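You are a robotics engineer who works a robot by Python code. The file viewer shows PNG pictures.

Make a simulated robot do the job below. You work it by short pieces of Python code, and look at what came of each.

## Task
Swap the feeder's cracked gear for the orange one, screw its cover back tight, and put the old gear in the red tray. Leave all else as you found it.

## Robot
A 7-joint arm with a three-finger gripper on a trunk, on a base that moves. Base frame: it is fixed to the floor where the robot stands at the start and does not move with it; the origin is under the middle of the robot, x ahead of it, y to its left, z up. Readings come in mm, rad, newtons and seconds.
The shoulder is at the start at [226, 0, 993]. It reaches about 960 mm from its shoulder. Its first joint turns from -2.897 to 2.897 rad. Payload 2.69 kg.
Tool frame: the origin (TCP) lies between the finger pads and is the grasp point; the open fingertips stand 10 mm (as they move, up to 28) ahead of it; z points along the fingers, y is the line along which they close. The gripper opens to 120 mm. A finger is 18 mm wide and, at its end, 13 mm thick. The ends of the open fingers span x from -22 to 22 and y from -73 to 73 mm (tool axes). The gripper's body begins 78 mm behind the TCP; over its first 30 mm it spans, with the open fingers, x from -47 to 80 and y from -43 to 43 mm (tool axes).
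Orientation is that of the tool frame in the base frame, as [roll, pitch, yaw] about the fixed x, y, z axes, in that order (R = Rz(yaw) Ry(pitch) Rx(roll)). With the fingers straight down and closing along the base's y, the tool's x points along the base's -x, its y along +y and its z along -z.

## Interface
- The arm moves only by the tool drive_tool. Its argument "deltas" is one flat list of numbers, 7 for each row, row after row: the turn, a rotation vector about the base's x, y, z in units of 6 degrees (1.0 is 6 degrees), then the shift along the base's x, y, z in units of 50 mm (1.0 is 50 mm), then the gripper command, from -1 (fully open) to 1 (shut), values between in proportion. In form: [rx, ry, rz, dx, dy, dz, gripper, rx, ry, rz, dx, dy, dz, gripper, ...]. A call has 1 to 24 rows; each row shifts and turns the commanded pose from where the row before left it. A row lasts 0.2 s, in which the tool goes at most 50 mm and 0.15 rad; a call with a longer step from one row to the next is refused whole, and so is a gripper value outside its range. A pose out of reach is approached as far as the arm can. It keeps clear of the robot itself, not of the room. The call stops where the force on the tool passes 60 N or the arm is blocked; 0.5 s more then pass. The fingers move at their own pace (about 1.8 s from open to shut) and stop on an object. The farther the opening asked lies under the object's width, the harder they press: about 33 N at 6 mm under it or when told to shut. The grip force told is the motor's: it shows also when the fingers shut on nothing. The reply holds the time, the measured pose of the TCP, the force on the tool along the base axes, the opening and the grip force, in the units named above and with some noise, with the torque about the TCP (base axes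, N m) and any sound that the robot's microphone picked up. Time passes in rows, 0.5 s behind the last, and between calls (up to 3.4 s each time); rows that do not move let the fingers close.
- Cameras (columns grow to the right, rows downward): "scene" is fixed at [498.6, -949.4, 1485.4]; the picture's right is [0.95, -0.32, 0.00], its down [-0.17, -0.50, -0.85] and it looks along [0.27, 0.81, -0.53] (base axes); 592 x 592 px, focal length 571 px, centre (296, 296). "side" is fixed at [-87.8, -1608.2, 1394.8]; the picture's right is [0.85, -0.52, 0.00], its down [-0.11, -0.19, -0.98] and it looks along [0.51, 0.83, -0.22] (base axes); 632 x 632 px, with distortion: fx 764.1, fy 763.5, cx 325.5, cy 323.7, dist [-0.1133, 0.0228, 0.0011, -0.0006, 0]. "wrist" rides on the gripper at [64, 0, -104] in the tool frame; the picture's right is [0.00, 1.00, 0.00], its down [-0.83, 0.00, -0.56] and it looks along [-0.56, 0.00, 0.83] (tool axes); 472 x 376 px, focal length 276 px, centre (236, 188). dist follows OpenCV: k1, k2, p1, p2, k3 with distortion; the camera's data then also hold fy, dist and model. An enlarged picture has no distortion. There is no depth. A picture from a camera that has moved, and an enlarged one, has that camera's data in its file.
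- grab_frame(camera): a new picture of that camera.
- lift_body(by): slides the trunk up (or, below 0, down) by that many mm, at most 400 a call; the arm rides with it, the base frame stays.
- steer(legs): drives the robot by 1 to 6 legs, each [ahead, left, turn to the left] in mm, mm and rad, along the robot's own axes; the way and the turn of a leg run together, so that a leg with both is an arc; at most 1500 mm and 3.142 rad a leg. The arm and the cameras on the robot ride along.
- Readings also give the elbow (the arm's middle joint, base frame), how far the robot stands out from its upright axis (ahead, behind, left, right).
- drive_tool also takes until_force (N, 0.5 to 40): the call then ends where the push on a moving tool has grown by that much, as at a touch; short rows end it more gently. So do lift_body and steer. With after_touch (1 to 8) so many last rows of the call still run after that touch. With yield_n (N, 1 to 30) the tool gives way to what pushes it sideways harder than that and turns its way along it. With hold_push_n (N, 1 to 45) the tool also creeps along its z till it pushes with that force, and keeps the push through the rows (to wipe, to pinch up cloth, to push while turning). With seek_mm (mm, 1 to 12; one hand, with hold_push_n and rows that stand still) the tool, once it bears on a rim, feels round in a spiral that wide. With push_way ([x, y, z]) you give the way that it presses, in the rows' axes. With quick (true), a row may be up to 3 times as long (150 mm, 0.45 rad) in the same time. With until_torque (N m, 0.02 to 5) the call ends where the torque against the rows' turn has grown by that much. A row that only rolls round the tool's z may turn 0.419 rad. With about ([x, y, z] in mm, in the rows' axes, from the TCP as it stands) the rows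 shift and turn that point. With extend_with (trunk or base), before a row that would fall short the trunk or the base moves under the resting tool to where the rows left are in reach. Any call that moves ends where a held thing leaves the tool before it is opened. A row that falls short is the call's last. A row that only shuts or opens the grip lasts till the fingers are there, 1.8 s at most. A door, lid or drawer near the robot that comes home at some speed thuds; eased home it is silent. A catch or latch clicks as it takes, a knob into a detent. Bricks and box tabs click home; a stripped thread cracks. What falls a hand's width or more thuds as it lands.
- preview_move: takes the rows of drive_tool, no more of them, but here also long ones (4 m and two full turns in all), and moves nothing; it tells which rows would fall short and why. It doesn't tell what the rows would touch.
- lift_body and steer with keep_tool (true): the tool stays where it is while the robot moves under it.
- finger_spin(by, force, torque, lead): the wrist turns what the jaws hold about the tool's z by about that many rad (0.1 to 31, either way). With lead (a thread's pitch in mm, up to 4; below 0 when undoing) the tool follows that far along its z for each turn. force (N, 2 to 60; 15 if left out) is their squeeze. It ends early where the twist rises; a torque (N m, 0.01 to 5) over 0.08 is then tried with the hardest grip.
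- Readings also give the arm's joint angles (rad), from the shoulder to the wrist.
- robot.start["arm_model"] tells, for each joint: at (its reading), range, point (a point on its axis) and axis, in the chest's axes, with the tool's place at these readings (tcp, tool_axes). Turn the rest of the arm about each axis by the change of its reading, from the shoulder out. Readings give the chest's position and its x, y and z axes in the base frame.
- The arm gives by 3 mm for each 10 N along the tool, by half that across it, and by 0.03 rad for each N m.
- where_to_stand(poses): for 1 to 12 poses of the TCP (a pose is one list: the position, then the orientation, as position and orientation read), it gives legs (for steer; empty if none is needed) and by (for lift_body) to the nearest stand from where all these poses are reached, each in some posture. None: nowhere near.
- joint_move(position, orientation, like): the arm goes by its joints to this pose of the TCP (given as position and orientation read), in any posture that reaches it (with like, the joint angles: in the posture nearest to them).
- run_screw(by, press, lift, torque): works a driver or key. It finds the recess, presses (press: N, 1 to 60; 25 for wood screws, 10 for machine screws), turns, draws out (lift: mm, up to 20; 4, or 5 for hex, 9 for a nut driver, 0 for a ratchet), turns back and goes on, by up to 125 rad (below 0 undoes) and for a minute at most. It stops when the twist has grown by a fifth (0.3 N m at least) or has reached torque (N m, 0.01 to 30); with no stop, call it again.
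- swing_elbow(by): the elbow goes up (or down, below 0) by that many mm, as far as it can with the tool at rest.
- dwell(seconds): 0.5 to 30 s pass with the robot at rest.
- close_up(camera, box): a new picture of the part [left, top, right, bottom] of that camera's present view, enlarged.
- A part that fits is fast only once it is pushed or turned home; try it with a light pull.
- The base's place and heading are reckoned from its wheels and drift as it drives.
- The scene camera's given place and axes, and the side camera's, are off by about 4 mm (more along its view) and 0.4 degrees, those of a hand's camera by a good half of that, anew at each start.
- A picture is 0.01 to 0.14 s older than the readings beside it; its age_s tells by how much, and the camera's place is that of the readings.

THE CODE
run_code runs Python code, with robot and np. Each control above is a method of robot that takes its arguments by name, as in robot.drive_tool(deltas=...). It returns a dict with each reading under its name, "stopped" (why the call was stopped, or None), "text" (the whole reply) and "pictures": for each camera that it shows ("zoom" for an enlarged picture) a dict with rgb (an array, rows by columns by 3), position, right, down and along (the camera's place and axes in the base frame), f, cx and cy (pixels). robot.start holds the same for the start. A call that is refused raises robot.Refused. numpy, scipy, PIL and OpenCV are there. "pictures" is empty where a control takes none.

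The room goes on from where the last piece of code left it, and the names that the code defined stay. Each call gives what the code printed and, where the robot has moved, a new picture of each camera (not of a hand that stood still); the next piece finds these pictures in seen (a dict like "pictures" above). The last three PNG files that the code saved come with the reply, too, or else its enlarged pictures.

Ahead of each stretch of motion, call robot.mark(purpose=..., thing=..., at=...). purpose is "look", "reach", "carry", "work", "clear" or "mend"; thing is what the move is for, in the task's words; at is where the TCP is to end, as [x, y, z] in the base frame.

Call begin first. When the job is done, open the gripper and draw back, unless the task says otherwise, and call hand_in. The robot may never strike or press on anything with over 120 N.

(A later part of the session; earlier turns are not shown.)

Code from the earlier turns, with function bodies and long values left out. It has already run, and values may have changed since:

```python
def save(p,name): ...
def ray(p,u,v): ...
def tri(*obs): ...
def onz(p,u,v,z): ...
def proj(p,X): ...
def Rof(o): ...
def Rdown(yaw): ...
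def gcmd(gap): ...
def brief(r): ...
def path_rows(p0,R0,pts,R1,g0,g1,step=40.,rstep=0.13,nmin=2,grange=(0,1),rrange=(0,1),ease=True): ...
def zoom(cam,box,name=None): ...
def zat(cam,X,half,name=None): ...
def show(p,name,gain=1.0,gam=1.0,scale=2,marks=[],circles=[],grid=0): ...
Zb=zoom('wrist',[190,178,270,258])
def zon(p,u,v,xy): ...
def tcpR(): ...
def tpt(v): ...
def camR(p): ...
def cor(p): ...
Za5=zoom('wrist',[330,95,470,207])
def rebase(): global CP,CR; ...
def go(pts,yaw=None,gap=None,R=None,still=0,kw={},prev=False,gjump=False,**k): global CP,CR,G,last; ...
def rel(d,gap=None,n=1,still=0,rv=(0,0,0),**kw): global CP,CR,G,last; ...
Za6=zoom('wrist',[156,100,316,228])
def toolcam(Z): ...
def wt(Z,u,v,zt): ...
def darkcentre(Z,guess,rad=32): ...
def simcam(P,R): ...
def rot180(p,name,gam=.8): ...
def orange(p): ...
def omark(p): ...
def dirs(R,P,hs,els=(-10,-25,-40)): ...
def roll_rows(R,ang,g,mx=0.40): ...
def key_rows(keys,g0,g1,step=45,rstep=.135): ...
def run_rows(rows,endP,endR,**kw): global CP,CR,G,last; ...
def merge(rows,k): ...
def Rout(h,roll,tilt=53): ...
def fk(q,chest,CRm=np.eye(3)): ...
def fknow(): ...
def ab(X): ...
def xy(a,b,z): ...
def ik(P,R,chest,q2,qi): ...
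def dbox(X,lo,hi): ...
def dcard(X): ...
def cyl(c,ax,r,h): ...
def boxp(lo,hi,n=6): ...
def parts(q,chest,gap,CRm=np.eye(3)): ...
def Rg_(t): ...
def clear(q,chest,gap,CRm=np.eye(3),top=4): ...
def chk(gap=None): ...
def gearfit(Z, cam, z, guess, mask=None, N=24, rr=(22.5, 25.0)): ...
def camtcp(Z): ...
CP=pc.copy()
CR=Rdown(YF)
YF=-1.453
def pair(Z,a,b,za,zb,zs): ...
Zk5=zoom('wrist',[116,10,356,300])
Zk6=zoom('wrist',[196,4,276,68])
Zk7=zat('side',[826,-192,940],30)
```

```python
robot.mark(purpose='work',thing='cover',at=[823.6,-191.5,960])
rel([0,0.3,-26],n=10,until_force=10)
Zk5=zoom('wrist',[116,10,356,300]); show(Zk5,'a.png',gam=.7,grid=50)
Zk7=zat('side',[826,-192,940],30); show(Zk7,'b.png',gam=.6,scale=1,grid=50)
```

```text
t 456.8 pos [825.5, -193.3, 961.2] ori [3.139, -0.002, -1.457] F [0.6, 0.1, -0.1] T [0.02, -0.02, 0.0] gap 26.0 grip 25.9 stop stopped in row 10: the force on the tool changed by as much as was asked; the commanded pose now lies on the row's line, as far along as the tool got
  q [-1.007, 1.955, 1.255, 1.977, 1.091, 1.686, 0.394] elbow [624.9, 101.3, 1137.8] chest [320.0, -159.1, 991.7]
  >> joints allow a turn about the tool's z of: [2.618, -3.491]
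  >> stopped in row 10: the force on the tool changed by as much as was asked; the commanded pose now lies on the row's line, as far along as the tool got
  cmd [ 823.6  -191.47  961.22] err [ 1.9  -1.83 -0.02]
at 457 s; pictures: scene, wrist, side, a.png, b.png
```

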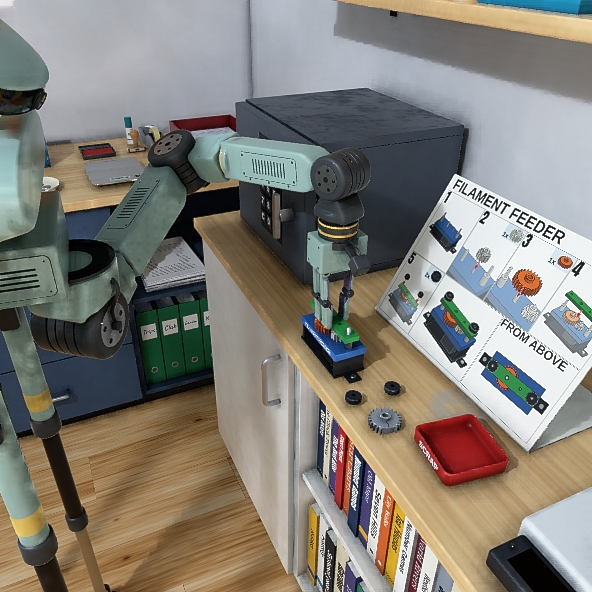

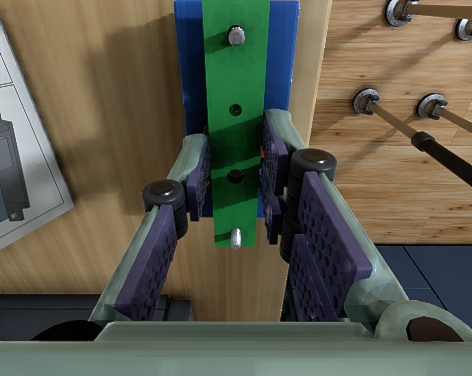

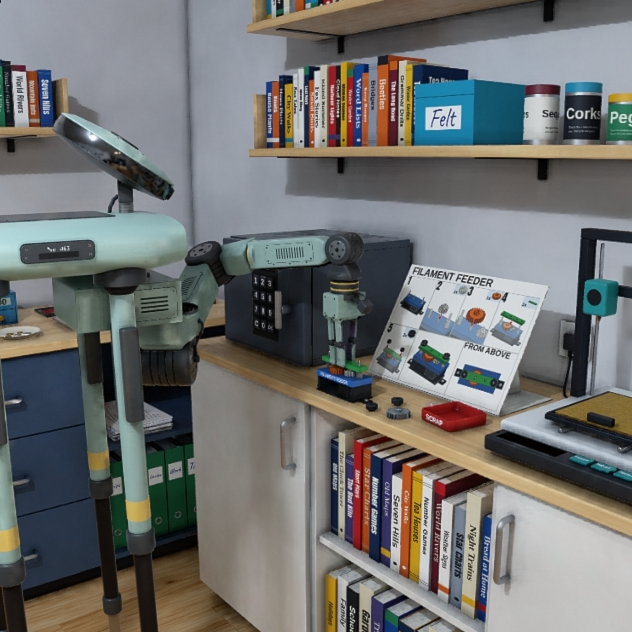

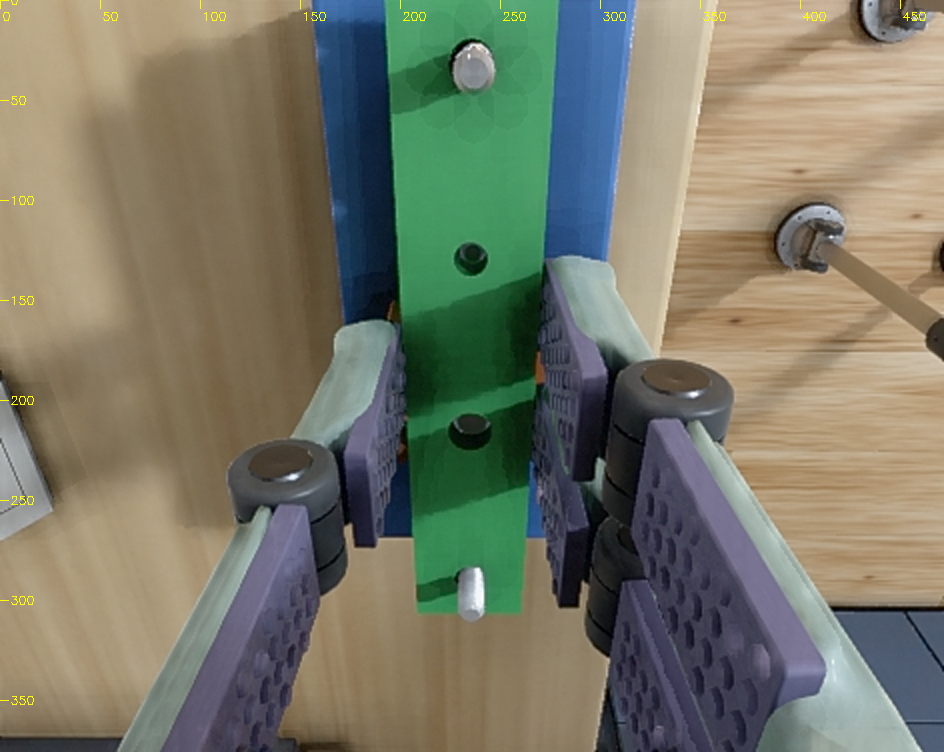

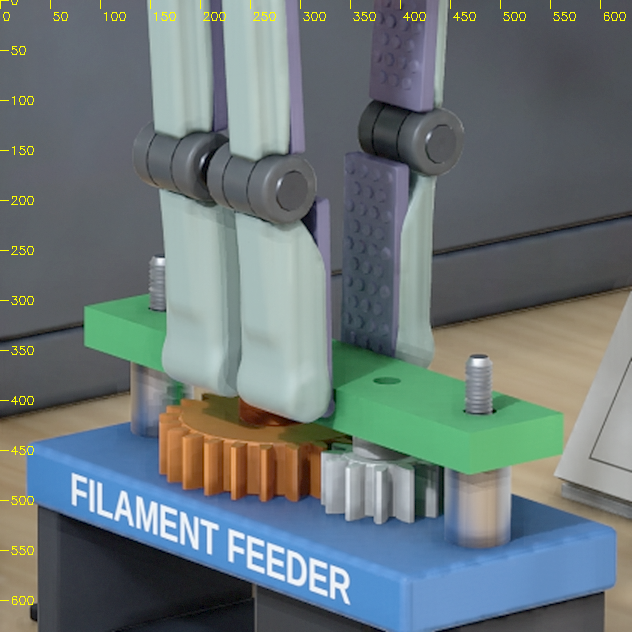

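```python
pc,Rc=camtcp(Zk5); tn=wt(Zk5,236.8,35,pc[2]-950); tf=wt(Zk5,235.5,303,pc[2]-950); print(pc,tn,tf)
SN=CP+CR.apply(tn); SF=CP+CR.apply(tf); print('studs cmd',SN,SF,'cam',pc+Rc.apply(tn),pc+Rc.apply(tf))
robot.mark(purpose='clear',thing='cover',at=CP.tolist())
rel([0,0,0],gap=38)
robot.mark(purpose='reach',thing='thumb nut of the cover',at=[881,-321.6,893])
go([[823.6,-191.5,996],[878,-312,992],[881,-321.6,950],[881,-321.6,894]],yaw=YF,step=28)
Zu=zoom('wrist',[156,110,316,238]); show(Zu,'a.png',gam=.6,grid=50)
uv=darkcentre(Zu,(236,143)); print(uv,wt(Zu,*uv,camtcp(Zu)[0][2]-873.8),camtcp(Zu)[0])
show(zat('side',[826,-192,940],30),'b.png',gam=.6,scale=1,grid=50)
```

```text
[ 823.76 -193.41  959.18] [56.57  0.33  9.18] [-50.02  -0.13   9.18]
studs cmd [ 829.75 -247.71  952.04] [ 818.   -141.77  952.04] cam [ 830.28 -249.64  950.2 ] [ 817.87 -143.77  949.83]
t 457.6 pos [824.8, -193.6, 959.5] ori [3.139, -0.002, -1.457] F [0.2, -0.2, 0.0] T [0.04, 0.02, 0.0] gap 37.4 grip 0.0 stop None
  q [-1.007, 1.953, 1.257, 1.979, 1.093, 1.684, 0.394] elbow [624.9, 101.3, 1137.8] chest [320.1, -159.1, 991.8]
  >> mean force: [0.25, 0.08, 0.47]
  >> joints allow a turn about the tool's z of: [2.618, -3.491]
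  cmd [ 823.6  -191.47  961.22] err [ 1.2  -2.13 -1.72]
t 460.3 pos [879.9, -324.3, 892.3] ori [3.139, -0.002, -1.457] F [0.0, 0.5, -0.1] T [-0.02, -0.03, -0.01] gap 37.4 grip 0.0 stop None
  q [-0.583, 1.888, 1.475, 1.777, 1.239, 1.595, 0.244] elbow [723.7, 1.9, 1106.0] chest [320.0, -159.1, 991.4]
  >> joints allow a turn about the tool's z of: [2.793, -3.316]
  cmd [ 881.  -321.6  894. ] err [-1.1 -2.7 -1.7] tilt [-2.29  2.34 -4.  ]
(233.41292919336288, 147.5006571381633) [-0.3  -0.35 19.24] [ 880.34 -325.56  893.04]
at 460 s; pictures: scene, wrist, side, a.png, b.png
```

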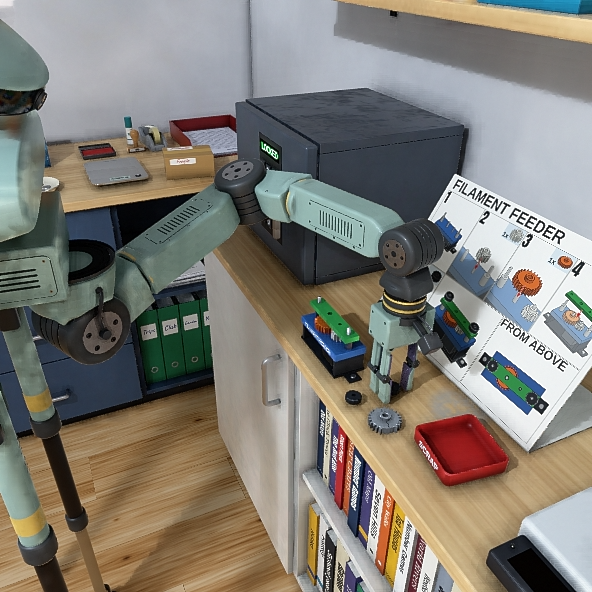

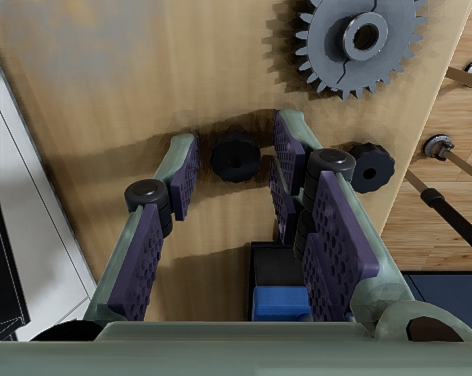

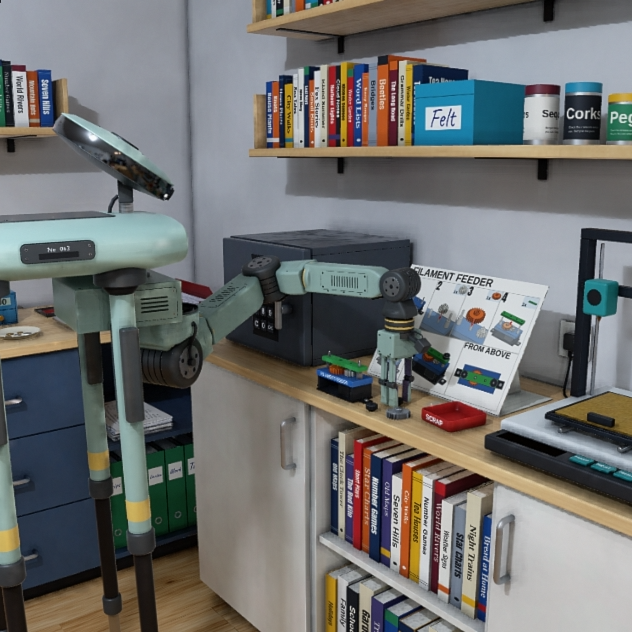

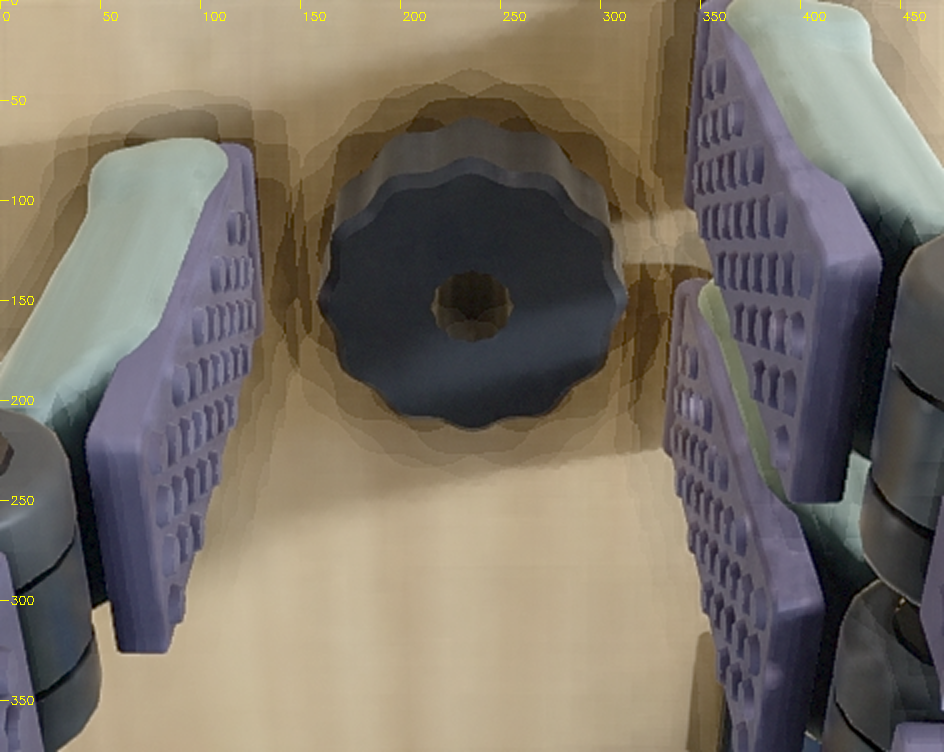

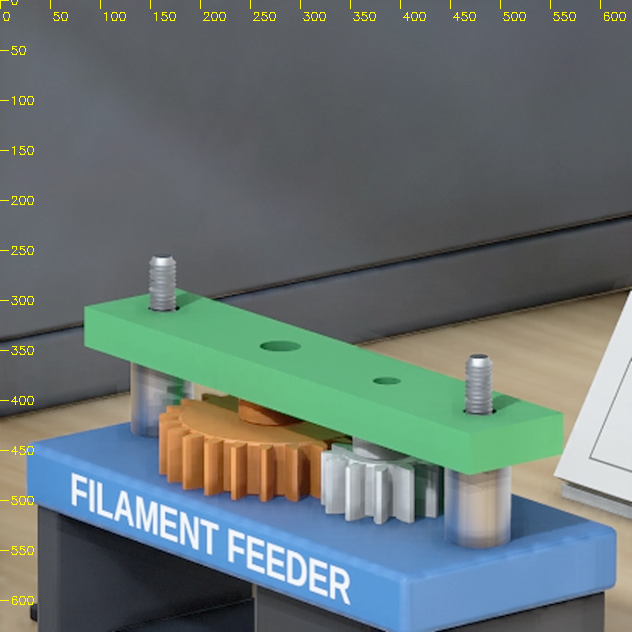

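```python
rel([-0.1,1.2,0],gap=30); rel([0,0,0],gap=18)
Zu=zoom('wrist',[156,110,316,238]); show(Zu,'c.png',gam=.6,grid=50,scale=1)
robot.mark(purpose='carry',thing='thumb nut of the cover',at=[817.8,-139.8,977])
go([[881,-320.4,960],[872,-295,1003],[817.8,-139.8,1003],[817.8,-139.8,990]],step=28)
Zu2=zoom('wrist',[136,30,336,200]); show(Zu2,'a.png',gam=.6,grid=50)
Zs5=zat('side',[819,-137,955],20); show(Zs5,'b.png',gam=.6,scale=1,grid=50)
Zc5=zat('scene',[819,-137,955],25); show(Zc5,'d.png',gam=.6,scale=1,grid=50)
```

```text
t 460.9 pos [882.3, -323.7, 892.3] ori [3.139, -0.002, -1.457] F [0.4, 0.6, -0.1] T [0.02, -0.04, -0.01] gap 29.4 grip 0.0 stop None
  q [-0.588, 1.888, 1.473, 1.777, 1.239, 1.595, 0.248] elbow [724.1, 1.2, 1109.4] chest [320.0, -159.1, 991.4]
  >> joints allow a turn about the tool's z of: [2.793, -3.316]
  cmd [ 880.9 -320.4  894. ] err [ 1.4 -3.3 -1.7]
t 462.0 pos [882.2, -323.7, 892.3] ori [3.139, -0.002, -1.457] F [-0.3, 0.0, -0.1] T [0.01, 0.01, 0.0] gap 25.2 grip 32.2 stop None
  q [-0.588, 1.888, 1.473, 1.777, 1.239, 1.595, 0.248] elbow [724.1, 1.2, 1109.4] chest [320.0, -159.1, 991.4]
  >> mean force: [0.06, 0.14, 0.19]
  >> joints allow a turn about the tool's z of: [2.793, -3.316]
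  cmd [ 880.9 -320.4  894. ] err [ 1.3 -3.3 -1.7]
t 464.9 pos [820.2, -143.8, 989.3] ori [3.139, -0.002, -1.457] F [0.2, -0.1, -0.2] T [0.0, 0.02, 0.0] gap 25.2 grip 31.7 stop None
  q [-1.098, 1.902, 1.148, 1.948, 1.093, 1.813, 0.476] elbow [600.6, 124.7, 1123.7] chest [320.0, -159.1, 991.4]
  >> joints allow a turn about the tool's z of: [2.618, -1.222]
  cmd [ 817.8 -139.8  990. ] err [ 2.4 -4.  -0.7] tilt [-2.29  2.34 -4.  ]
at 465 s; pictures: scene, wrist, side, a.png, b.png, d.png
```

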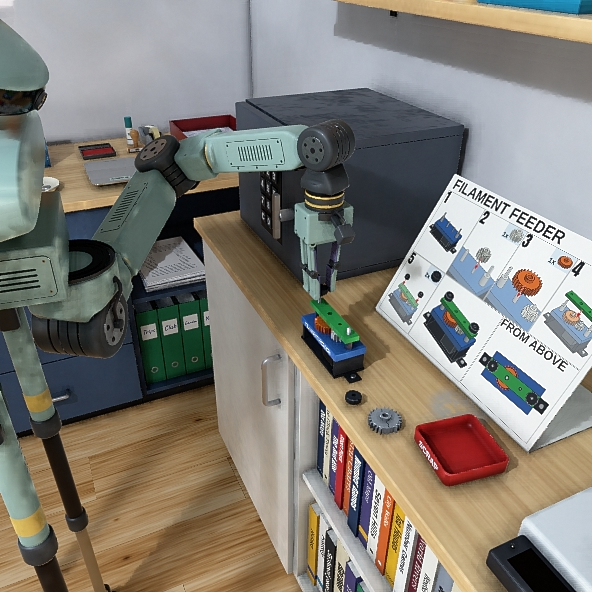

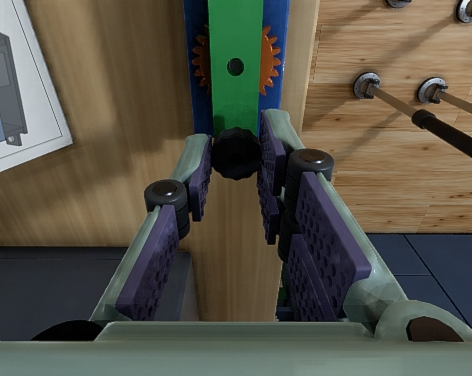

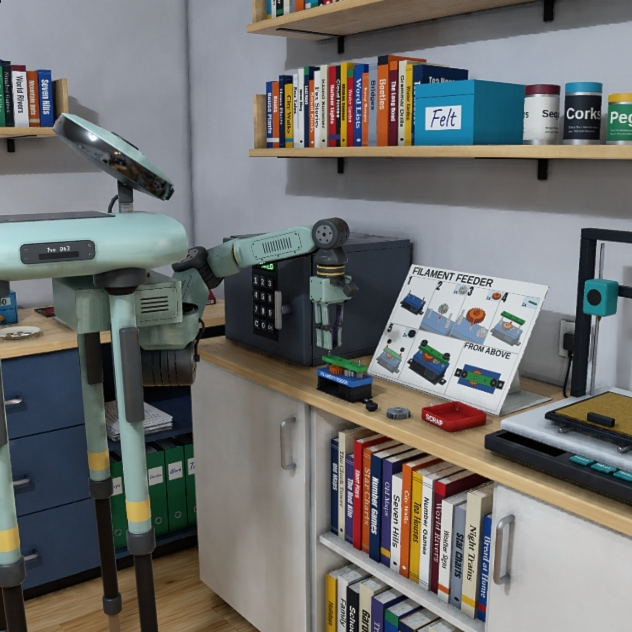

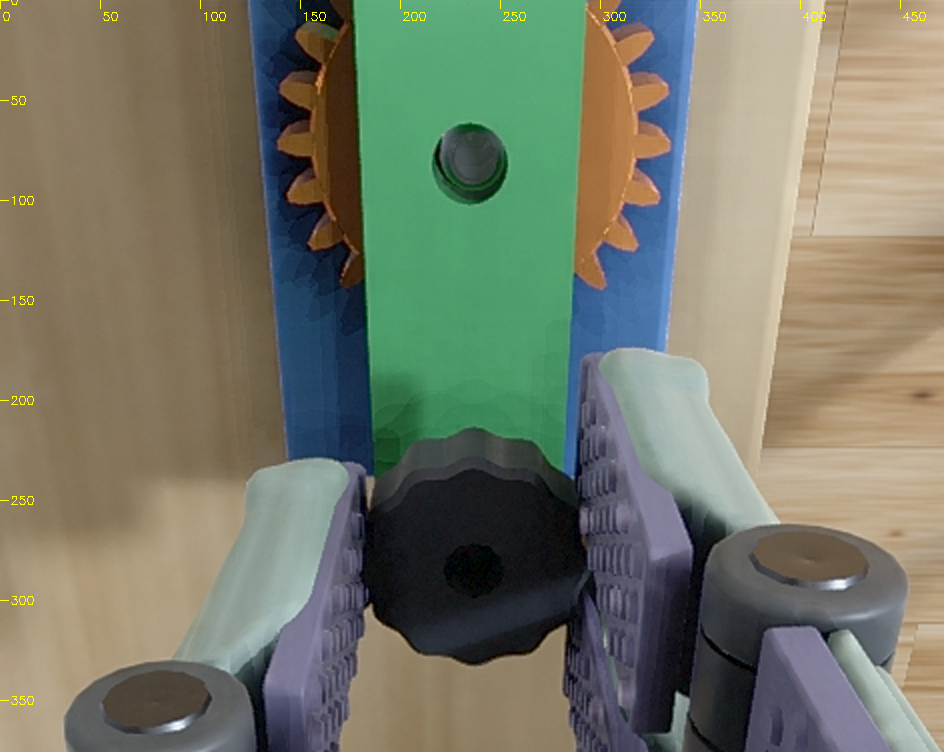

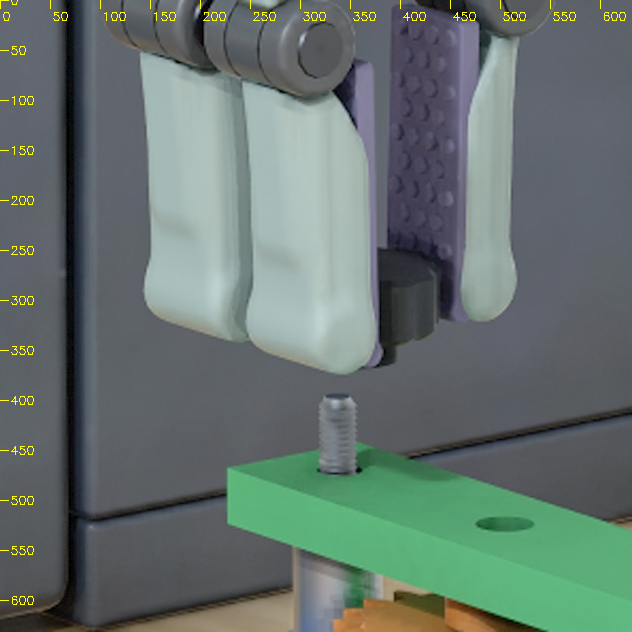

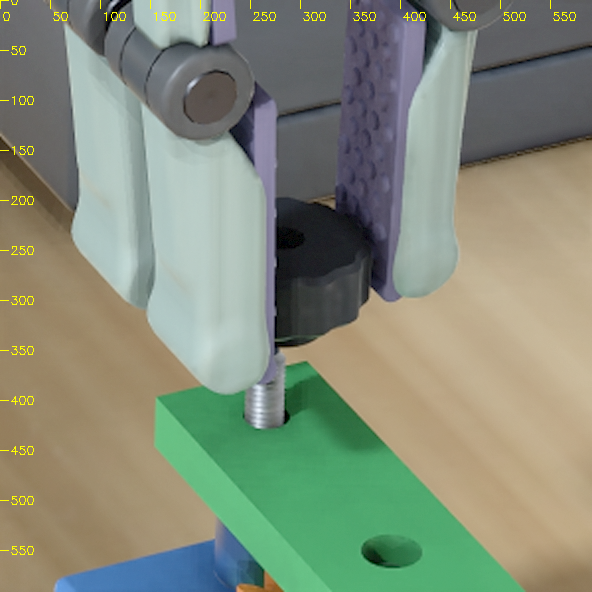

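```python
pc,Rc=camtcp(Zu2); print(pc,Rc.as_euler('xyz').tolist())
for z in (988,989,990,991):
    h1=wt(Zu2,235,82,z-937.5); print(z,'hole1',h1,'cover w',np.linalg.norm(wt(Zu2,179,82,z-937.5)-wt(Zu2,290.5,82,z-937.5)),'gear',(wt(Zu2,138.5,72,z-921.5)+wt(Zu2,335,72.5,z-921.5))/2,np.linalg.norm(wt(Zu2,138.5,72,z-921.5)-wt(Zu2,335,72.5,z-921.5)))
print('nut',wt(Zu2,237,285,18.5),'Zu',wt(Zu,*darkcentre(Zu,(236,145)),18.5))
p6=camtcp(Za6)[0]; print('old: hole1-nut', onz(cor(Zb),236,72.7,937.5)-onz(cor(Zb),237.5,301.5,952.8), onz(cor(Za5),77,129.5,937.5)-onz(cor(Za5),376,156.5,952.8))
a,_=tri((Zs5,504.5,524),(Zc5,391.5,551)); b,_=tri((Zs5,338.3,397),(Zc5,266,357)); print('fixed hole1-stud',a-b)
Zs6=zat('side',[819,-137,957],12); show(Zs6,'b.png',gam=.45,scale=1,grid=50)
Zc6=zat('scene',[819,-137,957],16); show(Zc6,'d.png',gam=.45,scale=1,grid=50)
```

```text
[ 819.37 -142.24  989.95] [3.1412547121419276, -0.0008347737895006979, -1.451703303507907]
988 hole1 [38.8  -0.14 50.5 ] cover w 26.760532878716905 gear [38.32  0.3  66.5 ] 51.52366277993036
989 hole1 [38.62 -0.14 51.5 ] cover w 26.930333214241756 gear [38.15  0.3  67.5 ] 51.820458072441475
990 hole1 [38.44 -0.14 52.5 ] cover w 27.10013354976661 gear [37.99  0.3  68.5 ] 52.117253364952596
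991 hole1 [38.26 -0.14 53.5 ] cover w 27.269933885291465 gear [37.82  0.31 69.5 ] 52.41404865746372
nut [ 0.89  0.33 18.5 ] Zu [ 2.44 -0.04 18.5 ]
old: hole1-nut [  4.68 -40.99 -15.3 ] [  4.67 -41.5  -15.3 ]
fixed hole1-stud [  6.1  -38.33 -12.5 ]
at 465 s; pictures: b.png, d.png
```

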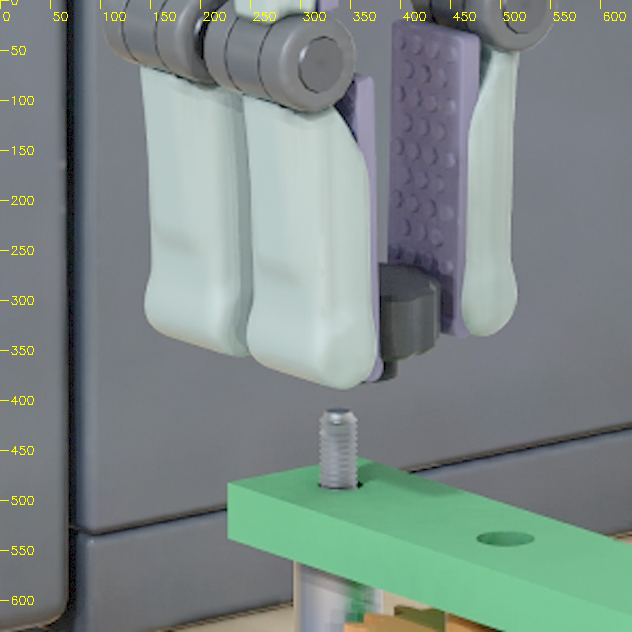

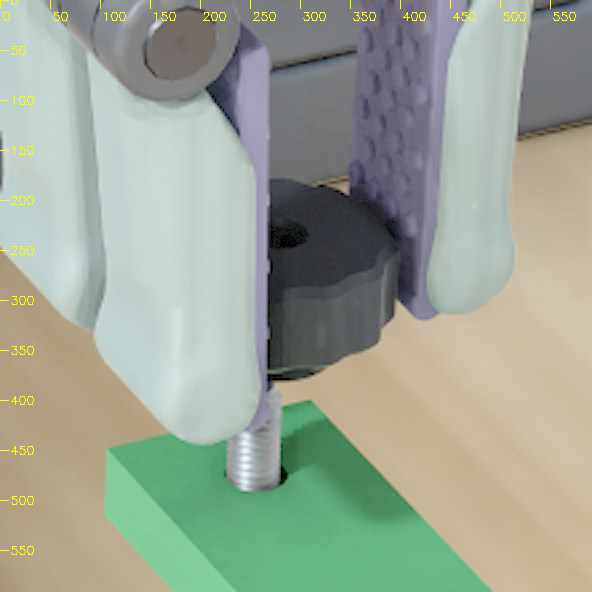

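```python
rel([-0.6,3.5,-3.0],n=2)
Zu2=zoom('wrist',[136,30,336,200]); show(Zu2,'a.png',gam=.6,grid=50)
Zs6=zat('side',[819,-137,957],12); show(Zs6,'b.png',gam=.45,scale=1,grid=50)
Zc6=zat('scene',[819,-137,957],16); show(Zc6,'d.png',gam=.45,scale=1,grid=50)
print(camtcp(Zu2)[0])
```

```text
t 465.5 pos [818.8, -140.1, 987.1] ori [3.139, -0.002, -1.457] F [-0.4, -0.2, -0.8] T [0.0, -0.05, 0.0] gap 25.2 grip 31.5 stop None
  q [-1.11, 1.895, 1.148, 1.955, 1.098, 1.812, 0.482] elbow [596.3, 129.2, 1121.8] chest [320.1, -159.1, 991.4]
  >> joints allow a turn about the tool's z of: [2.618, -1.222]
  cmd [ 817.2 -136.3  987. ] err [ 1.6 -3.8  0.1]
[ 816.92 -138.52  986.67]
at 466 s; pictures: scene, wrist, side, a.png, b.png, d.png
```

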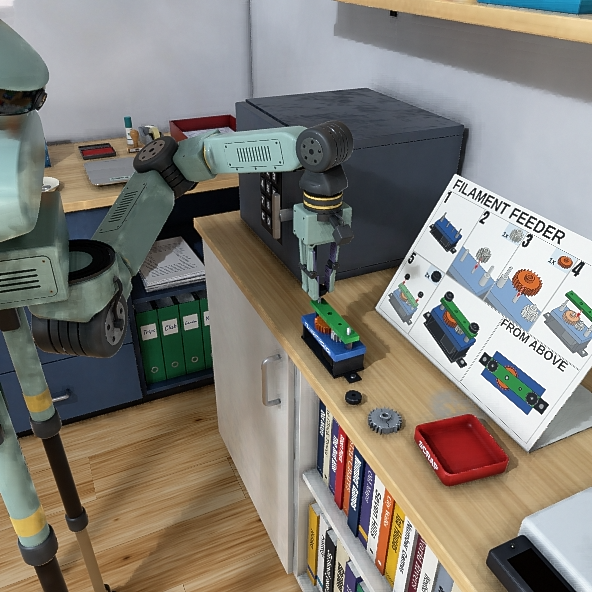

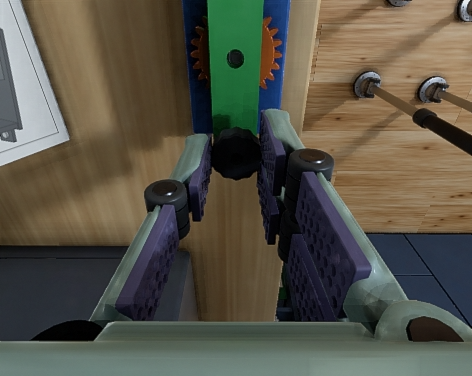

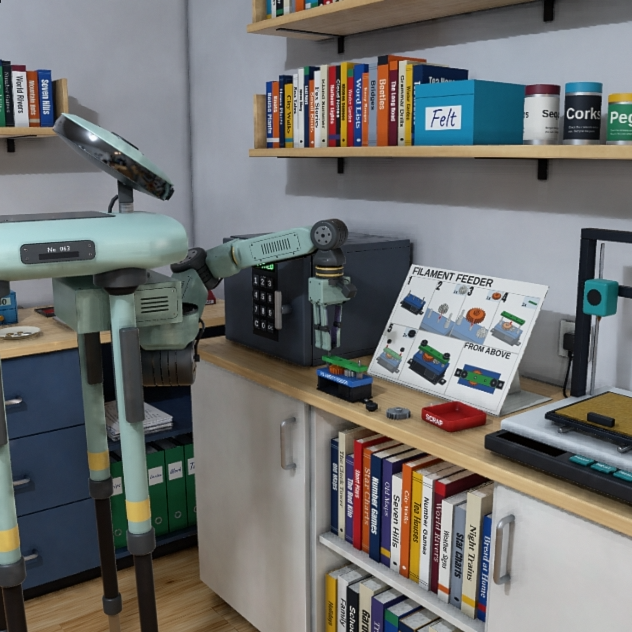

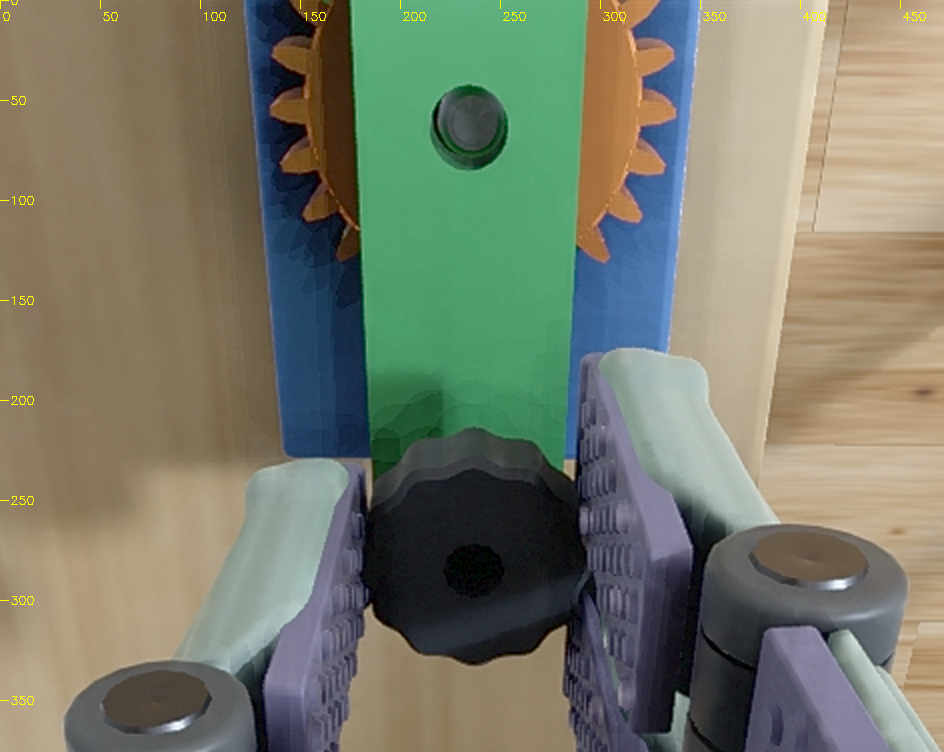

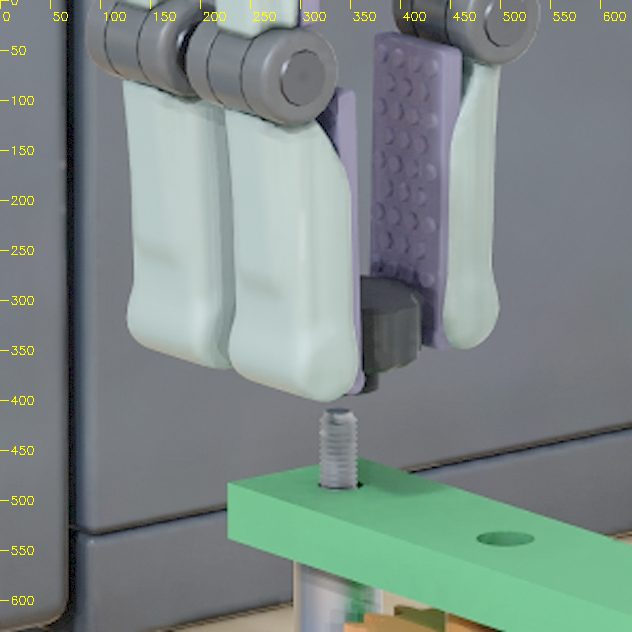

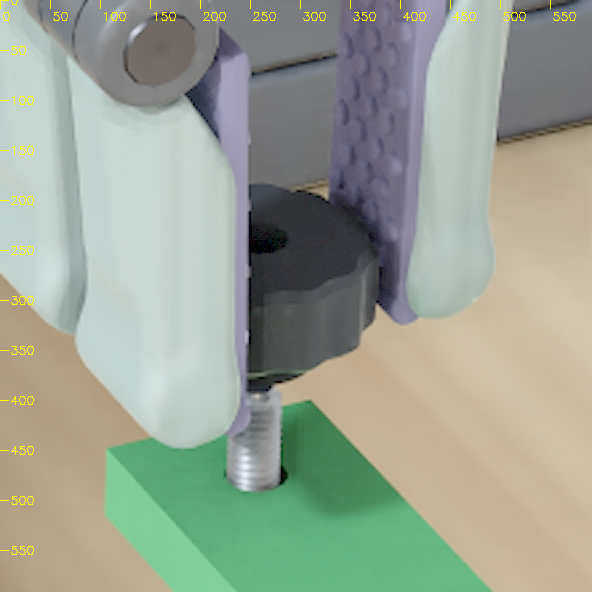

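```python
print(wt(Zu2,234.7,63.7,987.2-937.5),(wt(Zu2,135,54,987.2-921.5)+wt(Zu2,339,54,987.2-921.5))/2)
rel([0.3,-0.3,-16],n=8,until_force=4)
Zu2=zoom('wrist',[136,30,336,200]); show(Zu2,'a.png',gam=.6,grid=50)
Zs6=zat('side',[819,-137,957],12); show(Zs6,'b.png',gam=.45,scale=1,grid=50)
Zc6=zat('scene',[819,-137,957],16); show(Zc6,'d.png',gam=.45,scale=1,grid=50)
```

```text
[42.95 -0.21 49.7 ] [42.78  0.36 65.7 ]
t 466.8 pos [818.4, -139.5, 981.8] ori [3.139, -0.002, -1.457] F [0.9, 0.2, -0.6] T [-0.01, -0.02, 0.0] gap 25.2 grip 31.4 stop stopped in row 4: the force on the tool changed by as much as was asked; the commanded pose now lies on the row's line, as far along as the tool got
  q [-1.112, 1.888, 1.155, 1.965, 1.107, 1.805, 0.48] elbow [598.0, 128.9, 1121.2] chest [320.1, -159.1, 991.3]
  >> joints allow a turn about the tool's z of: [2.618, -1.222]
  >> stopped in row 4: the force on the tool changed by as much as was asked; the commanded pose now lies on the row's line, as far along as the tool got
  cmd [ 817.3  -136.4   981.72] err [ 1.1  -3.1   0.08]
at 467 s; pictures: scene, wrist, side, a.png, b.png, d.png
```

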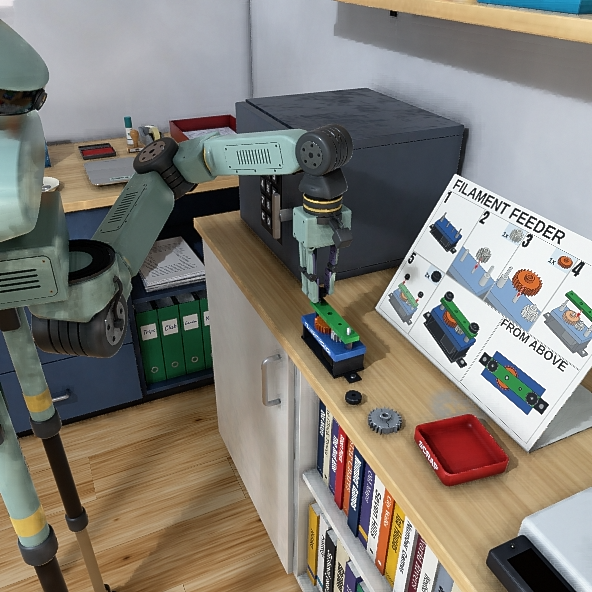

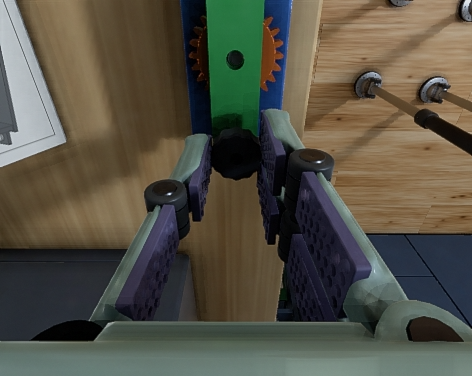

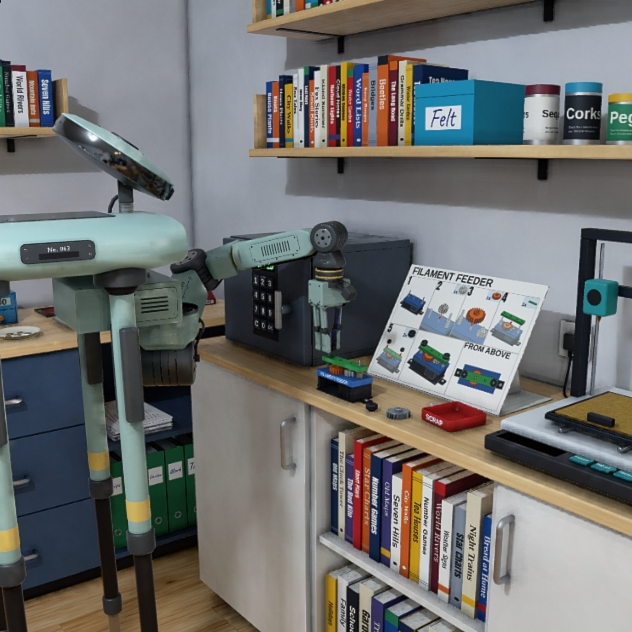

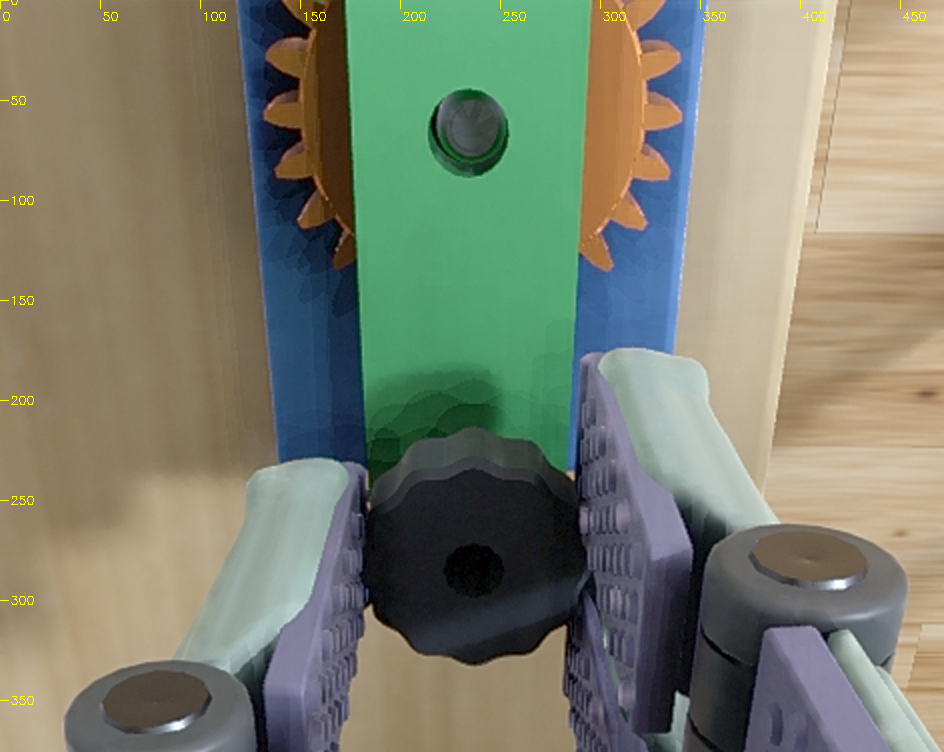

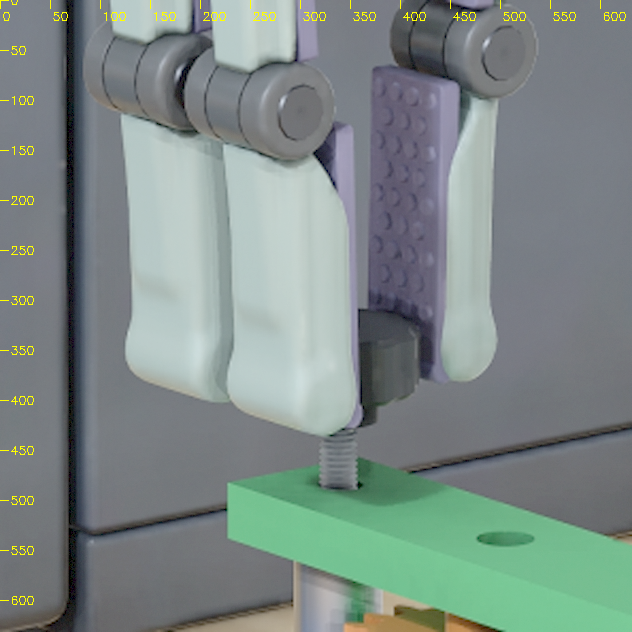

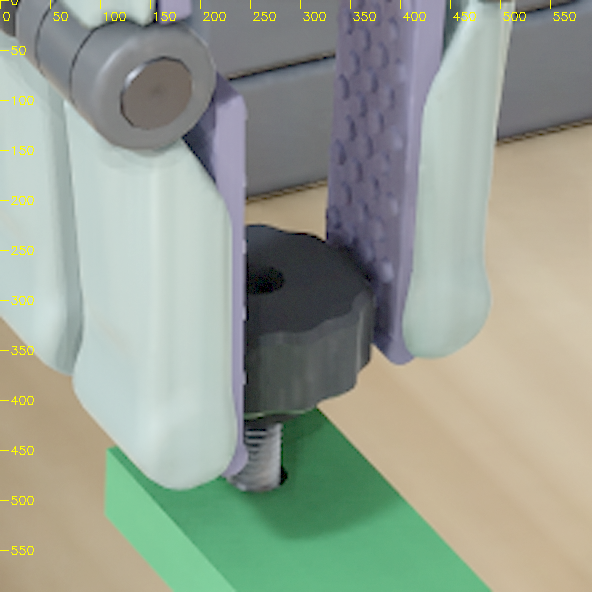

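```python
robot.mark(purpose='work',thing='thumb nut of the cover',at=[817.7,-137.7,976])
rel([0.4,-1.3,0],n=3,still=6,hold_push_n=4)
Zu2=zoom('wrist',[136,30,336,200]); show(Zu2,'a.png',gam=.6,grid=50)
Zs6=zat('side',[819,-137,957],12); show(Zs6,'b.png',gam=.45,scale=1,grid=50)
Zc6=zat('scene',[819,-137,957],16); show(Zc6,'d.png',gam=.45,scale=1,grid=50)
```

```text
t 468.8 pos [818.8, -140.1, 975.2] ori [-3.135, -0.001, -1.456] F [2.4, -0.1, 4.3] T [0.06, -0.08, 0.02] gap 25.2 grip 31.6 stop None
  q [-1.115, 1.88, 1.166, 1.979, 1.121, 1.792, 0.476] elbow [598.5, 130.4, 1114.8] chest [319.9, -159.1, 991.5]
  >> mean force: [2.22, 0.1, 1.05]
  >> joints allow a turn about the tool's z of: [2.618, -1.396]
  cmd [ 817.7  -137.7   981.72] err [ 1.1  -2.4  -6.52]
at 469 s; pictures: scene, wrist, side, a.png, b.png, d.png
```

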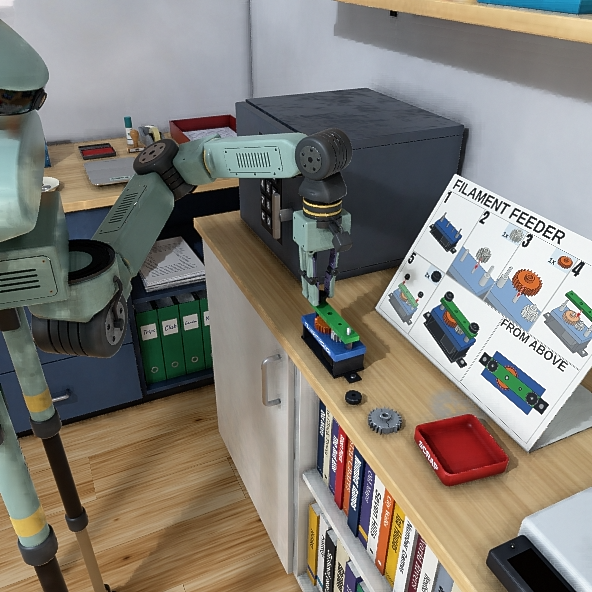

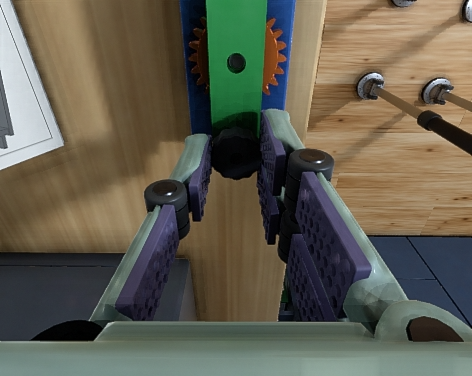

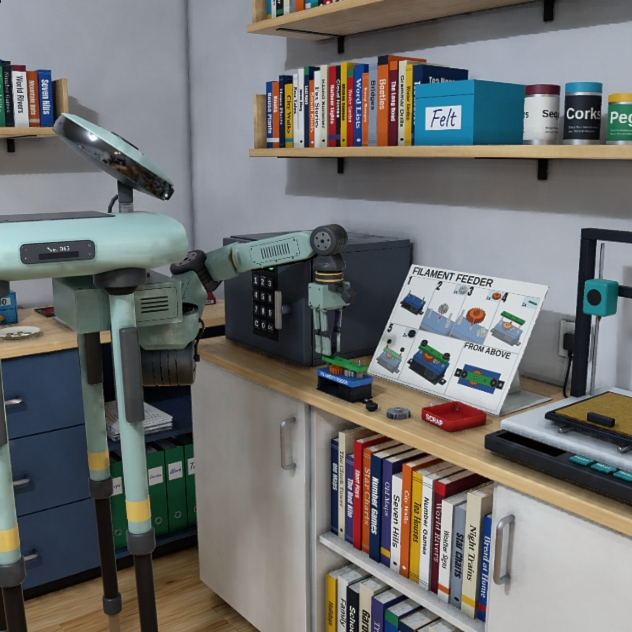

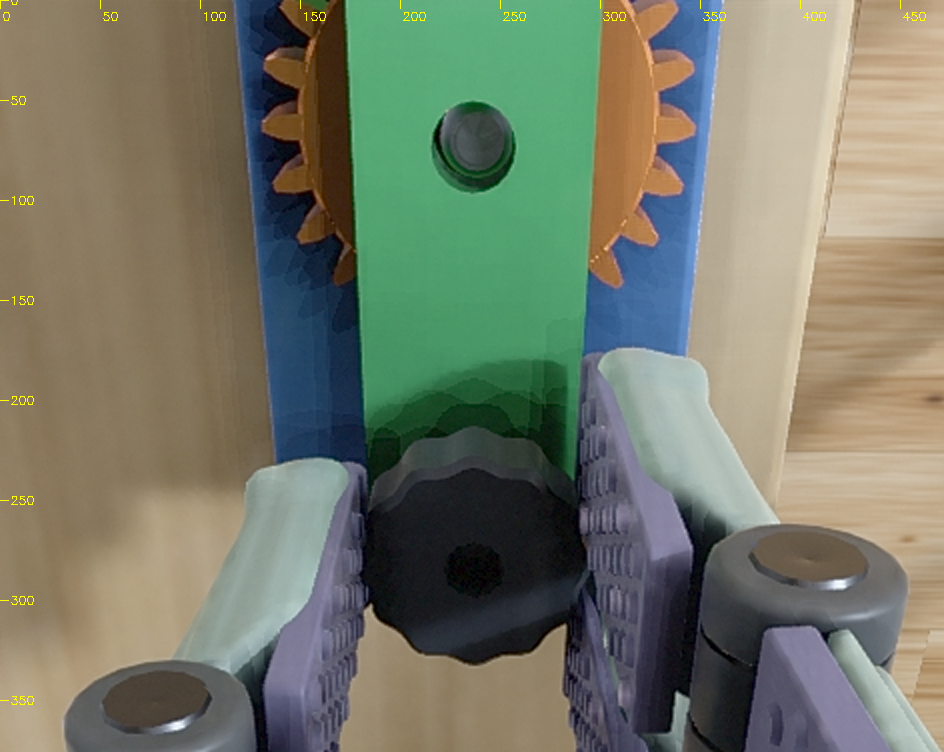

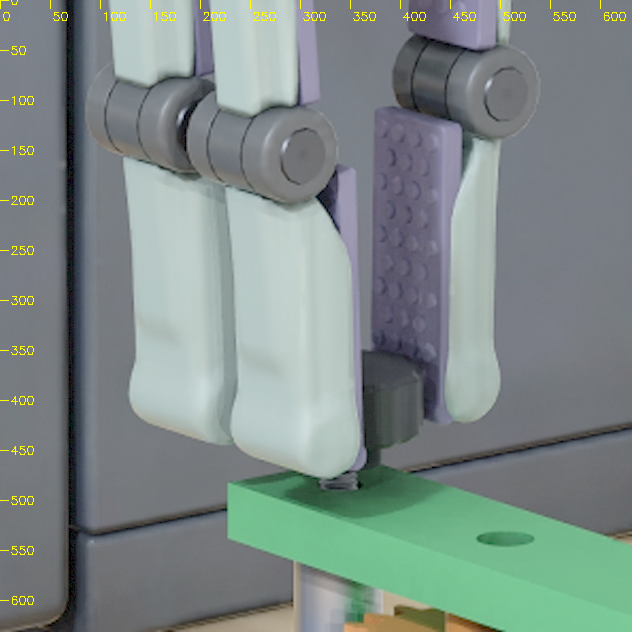

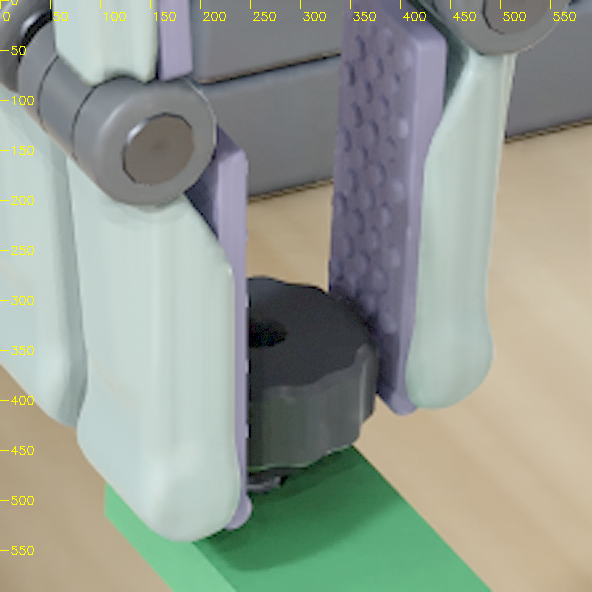

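```python
robot.mark(purpose='work',thing='thumb nut of the cover',at=[818.8,-140,971])
last=robot.finger_spin(by=31,force=20,torque=0.5,lead=1.0); brief(last)
Za8=zoom('wrist',[156,110,316,238]); show(Za8,'a.png',gam=.5,grid=50)
Zs6=zat('side',[819,-137,957],12); show(Zs6,'b.png',gam=.45,scale=1,grid=50)
Zc6=zat('scene',[819,-137,957],16); show(Zc6,'d.png',gam=.45,scale=1,grid=50)
```

```text
t 529.6 pos [818.8, -140.5, 971.9] ori [3.139, 0.0, 2.566] F [-0.1, 0.4, -0.9] T [0.01, -0.02, -0.02] gap 37.8 grip 0.0 stop None
  q [-1.004, 1.658, 1.04, 1.988, 1.253, 2.012, 2.641] elbow [637.3, 126.2, 1046.3] chest [319.9, -158.8, 995.1]
  >> mean force: [-0.26, 0.1, -0.79]
  >> fingers rolled: 14.835
  >> strokes: 6
at 530 s; pictures: scene, wrist, side, a.png, b.png, d.png
```

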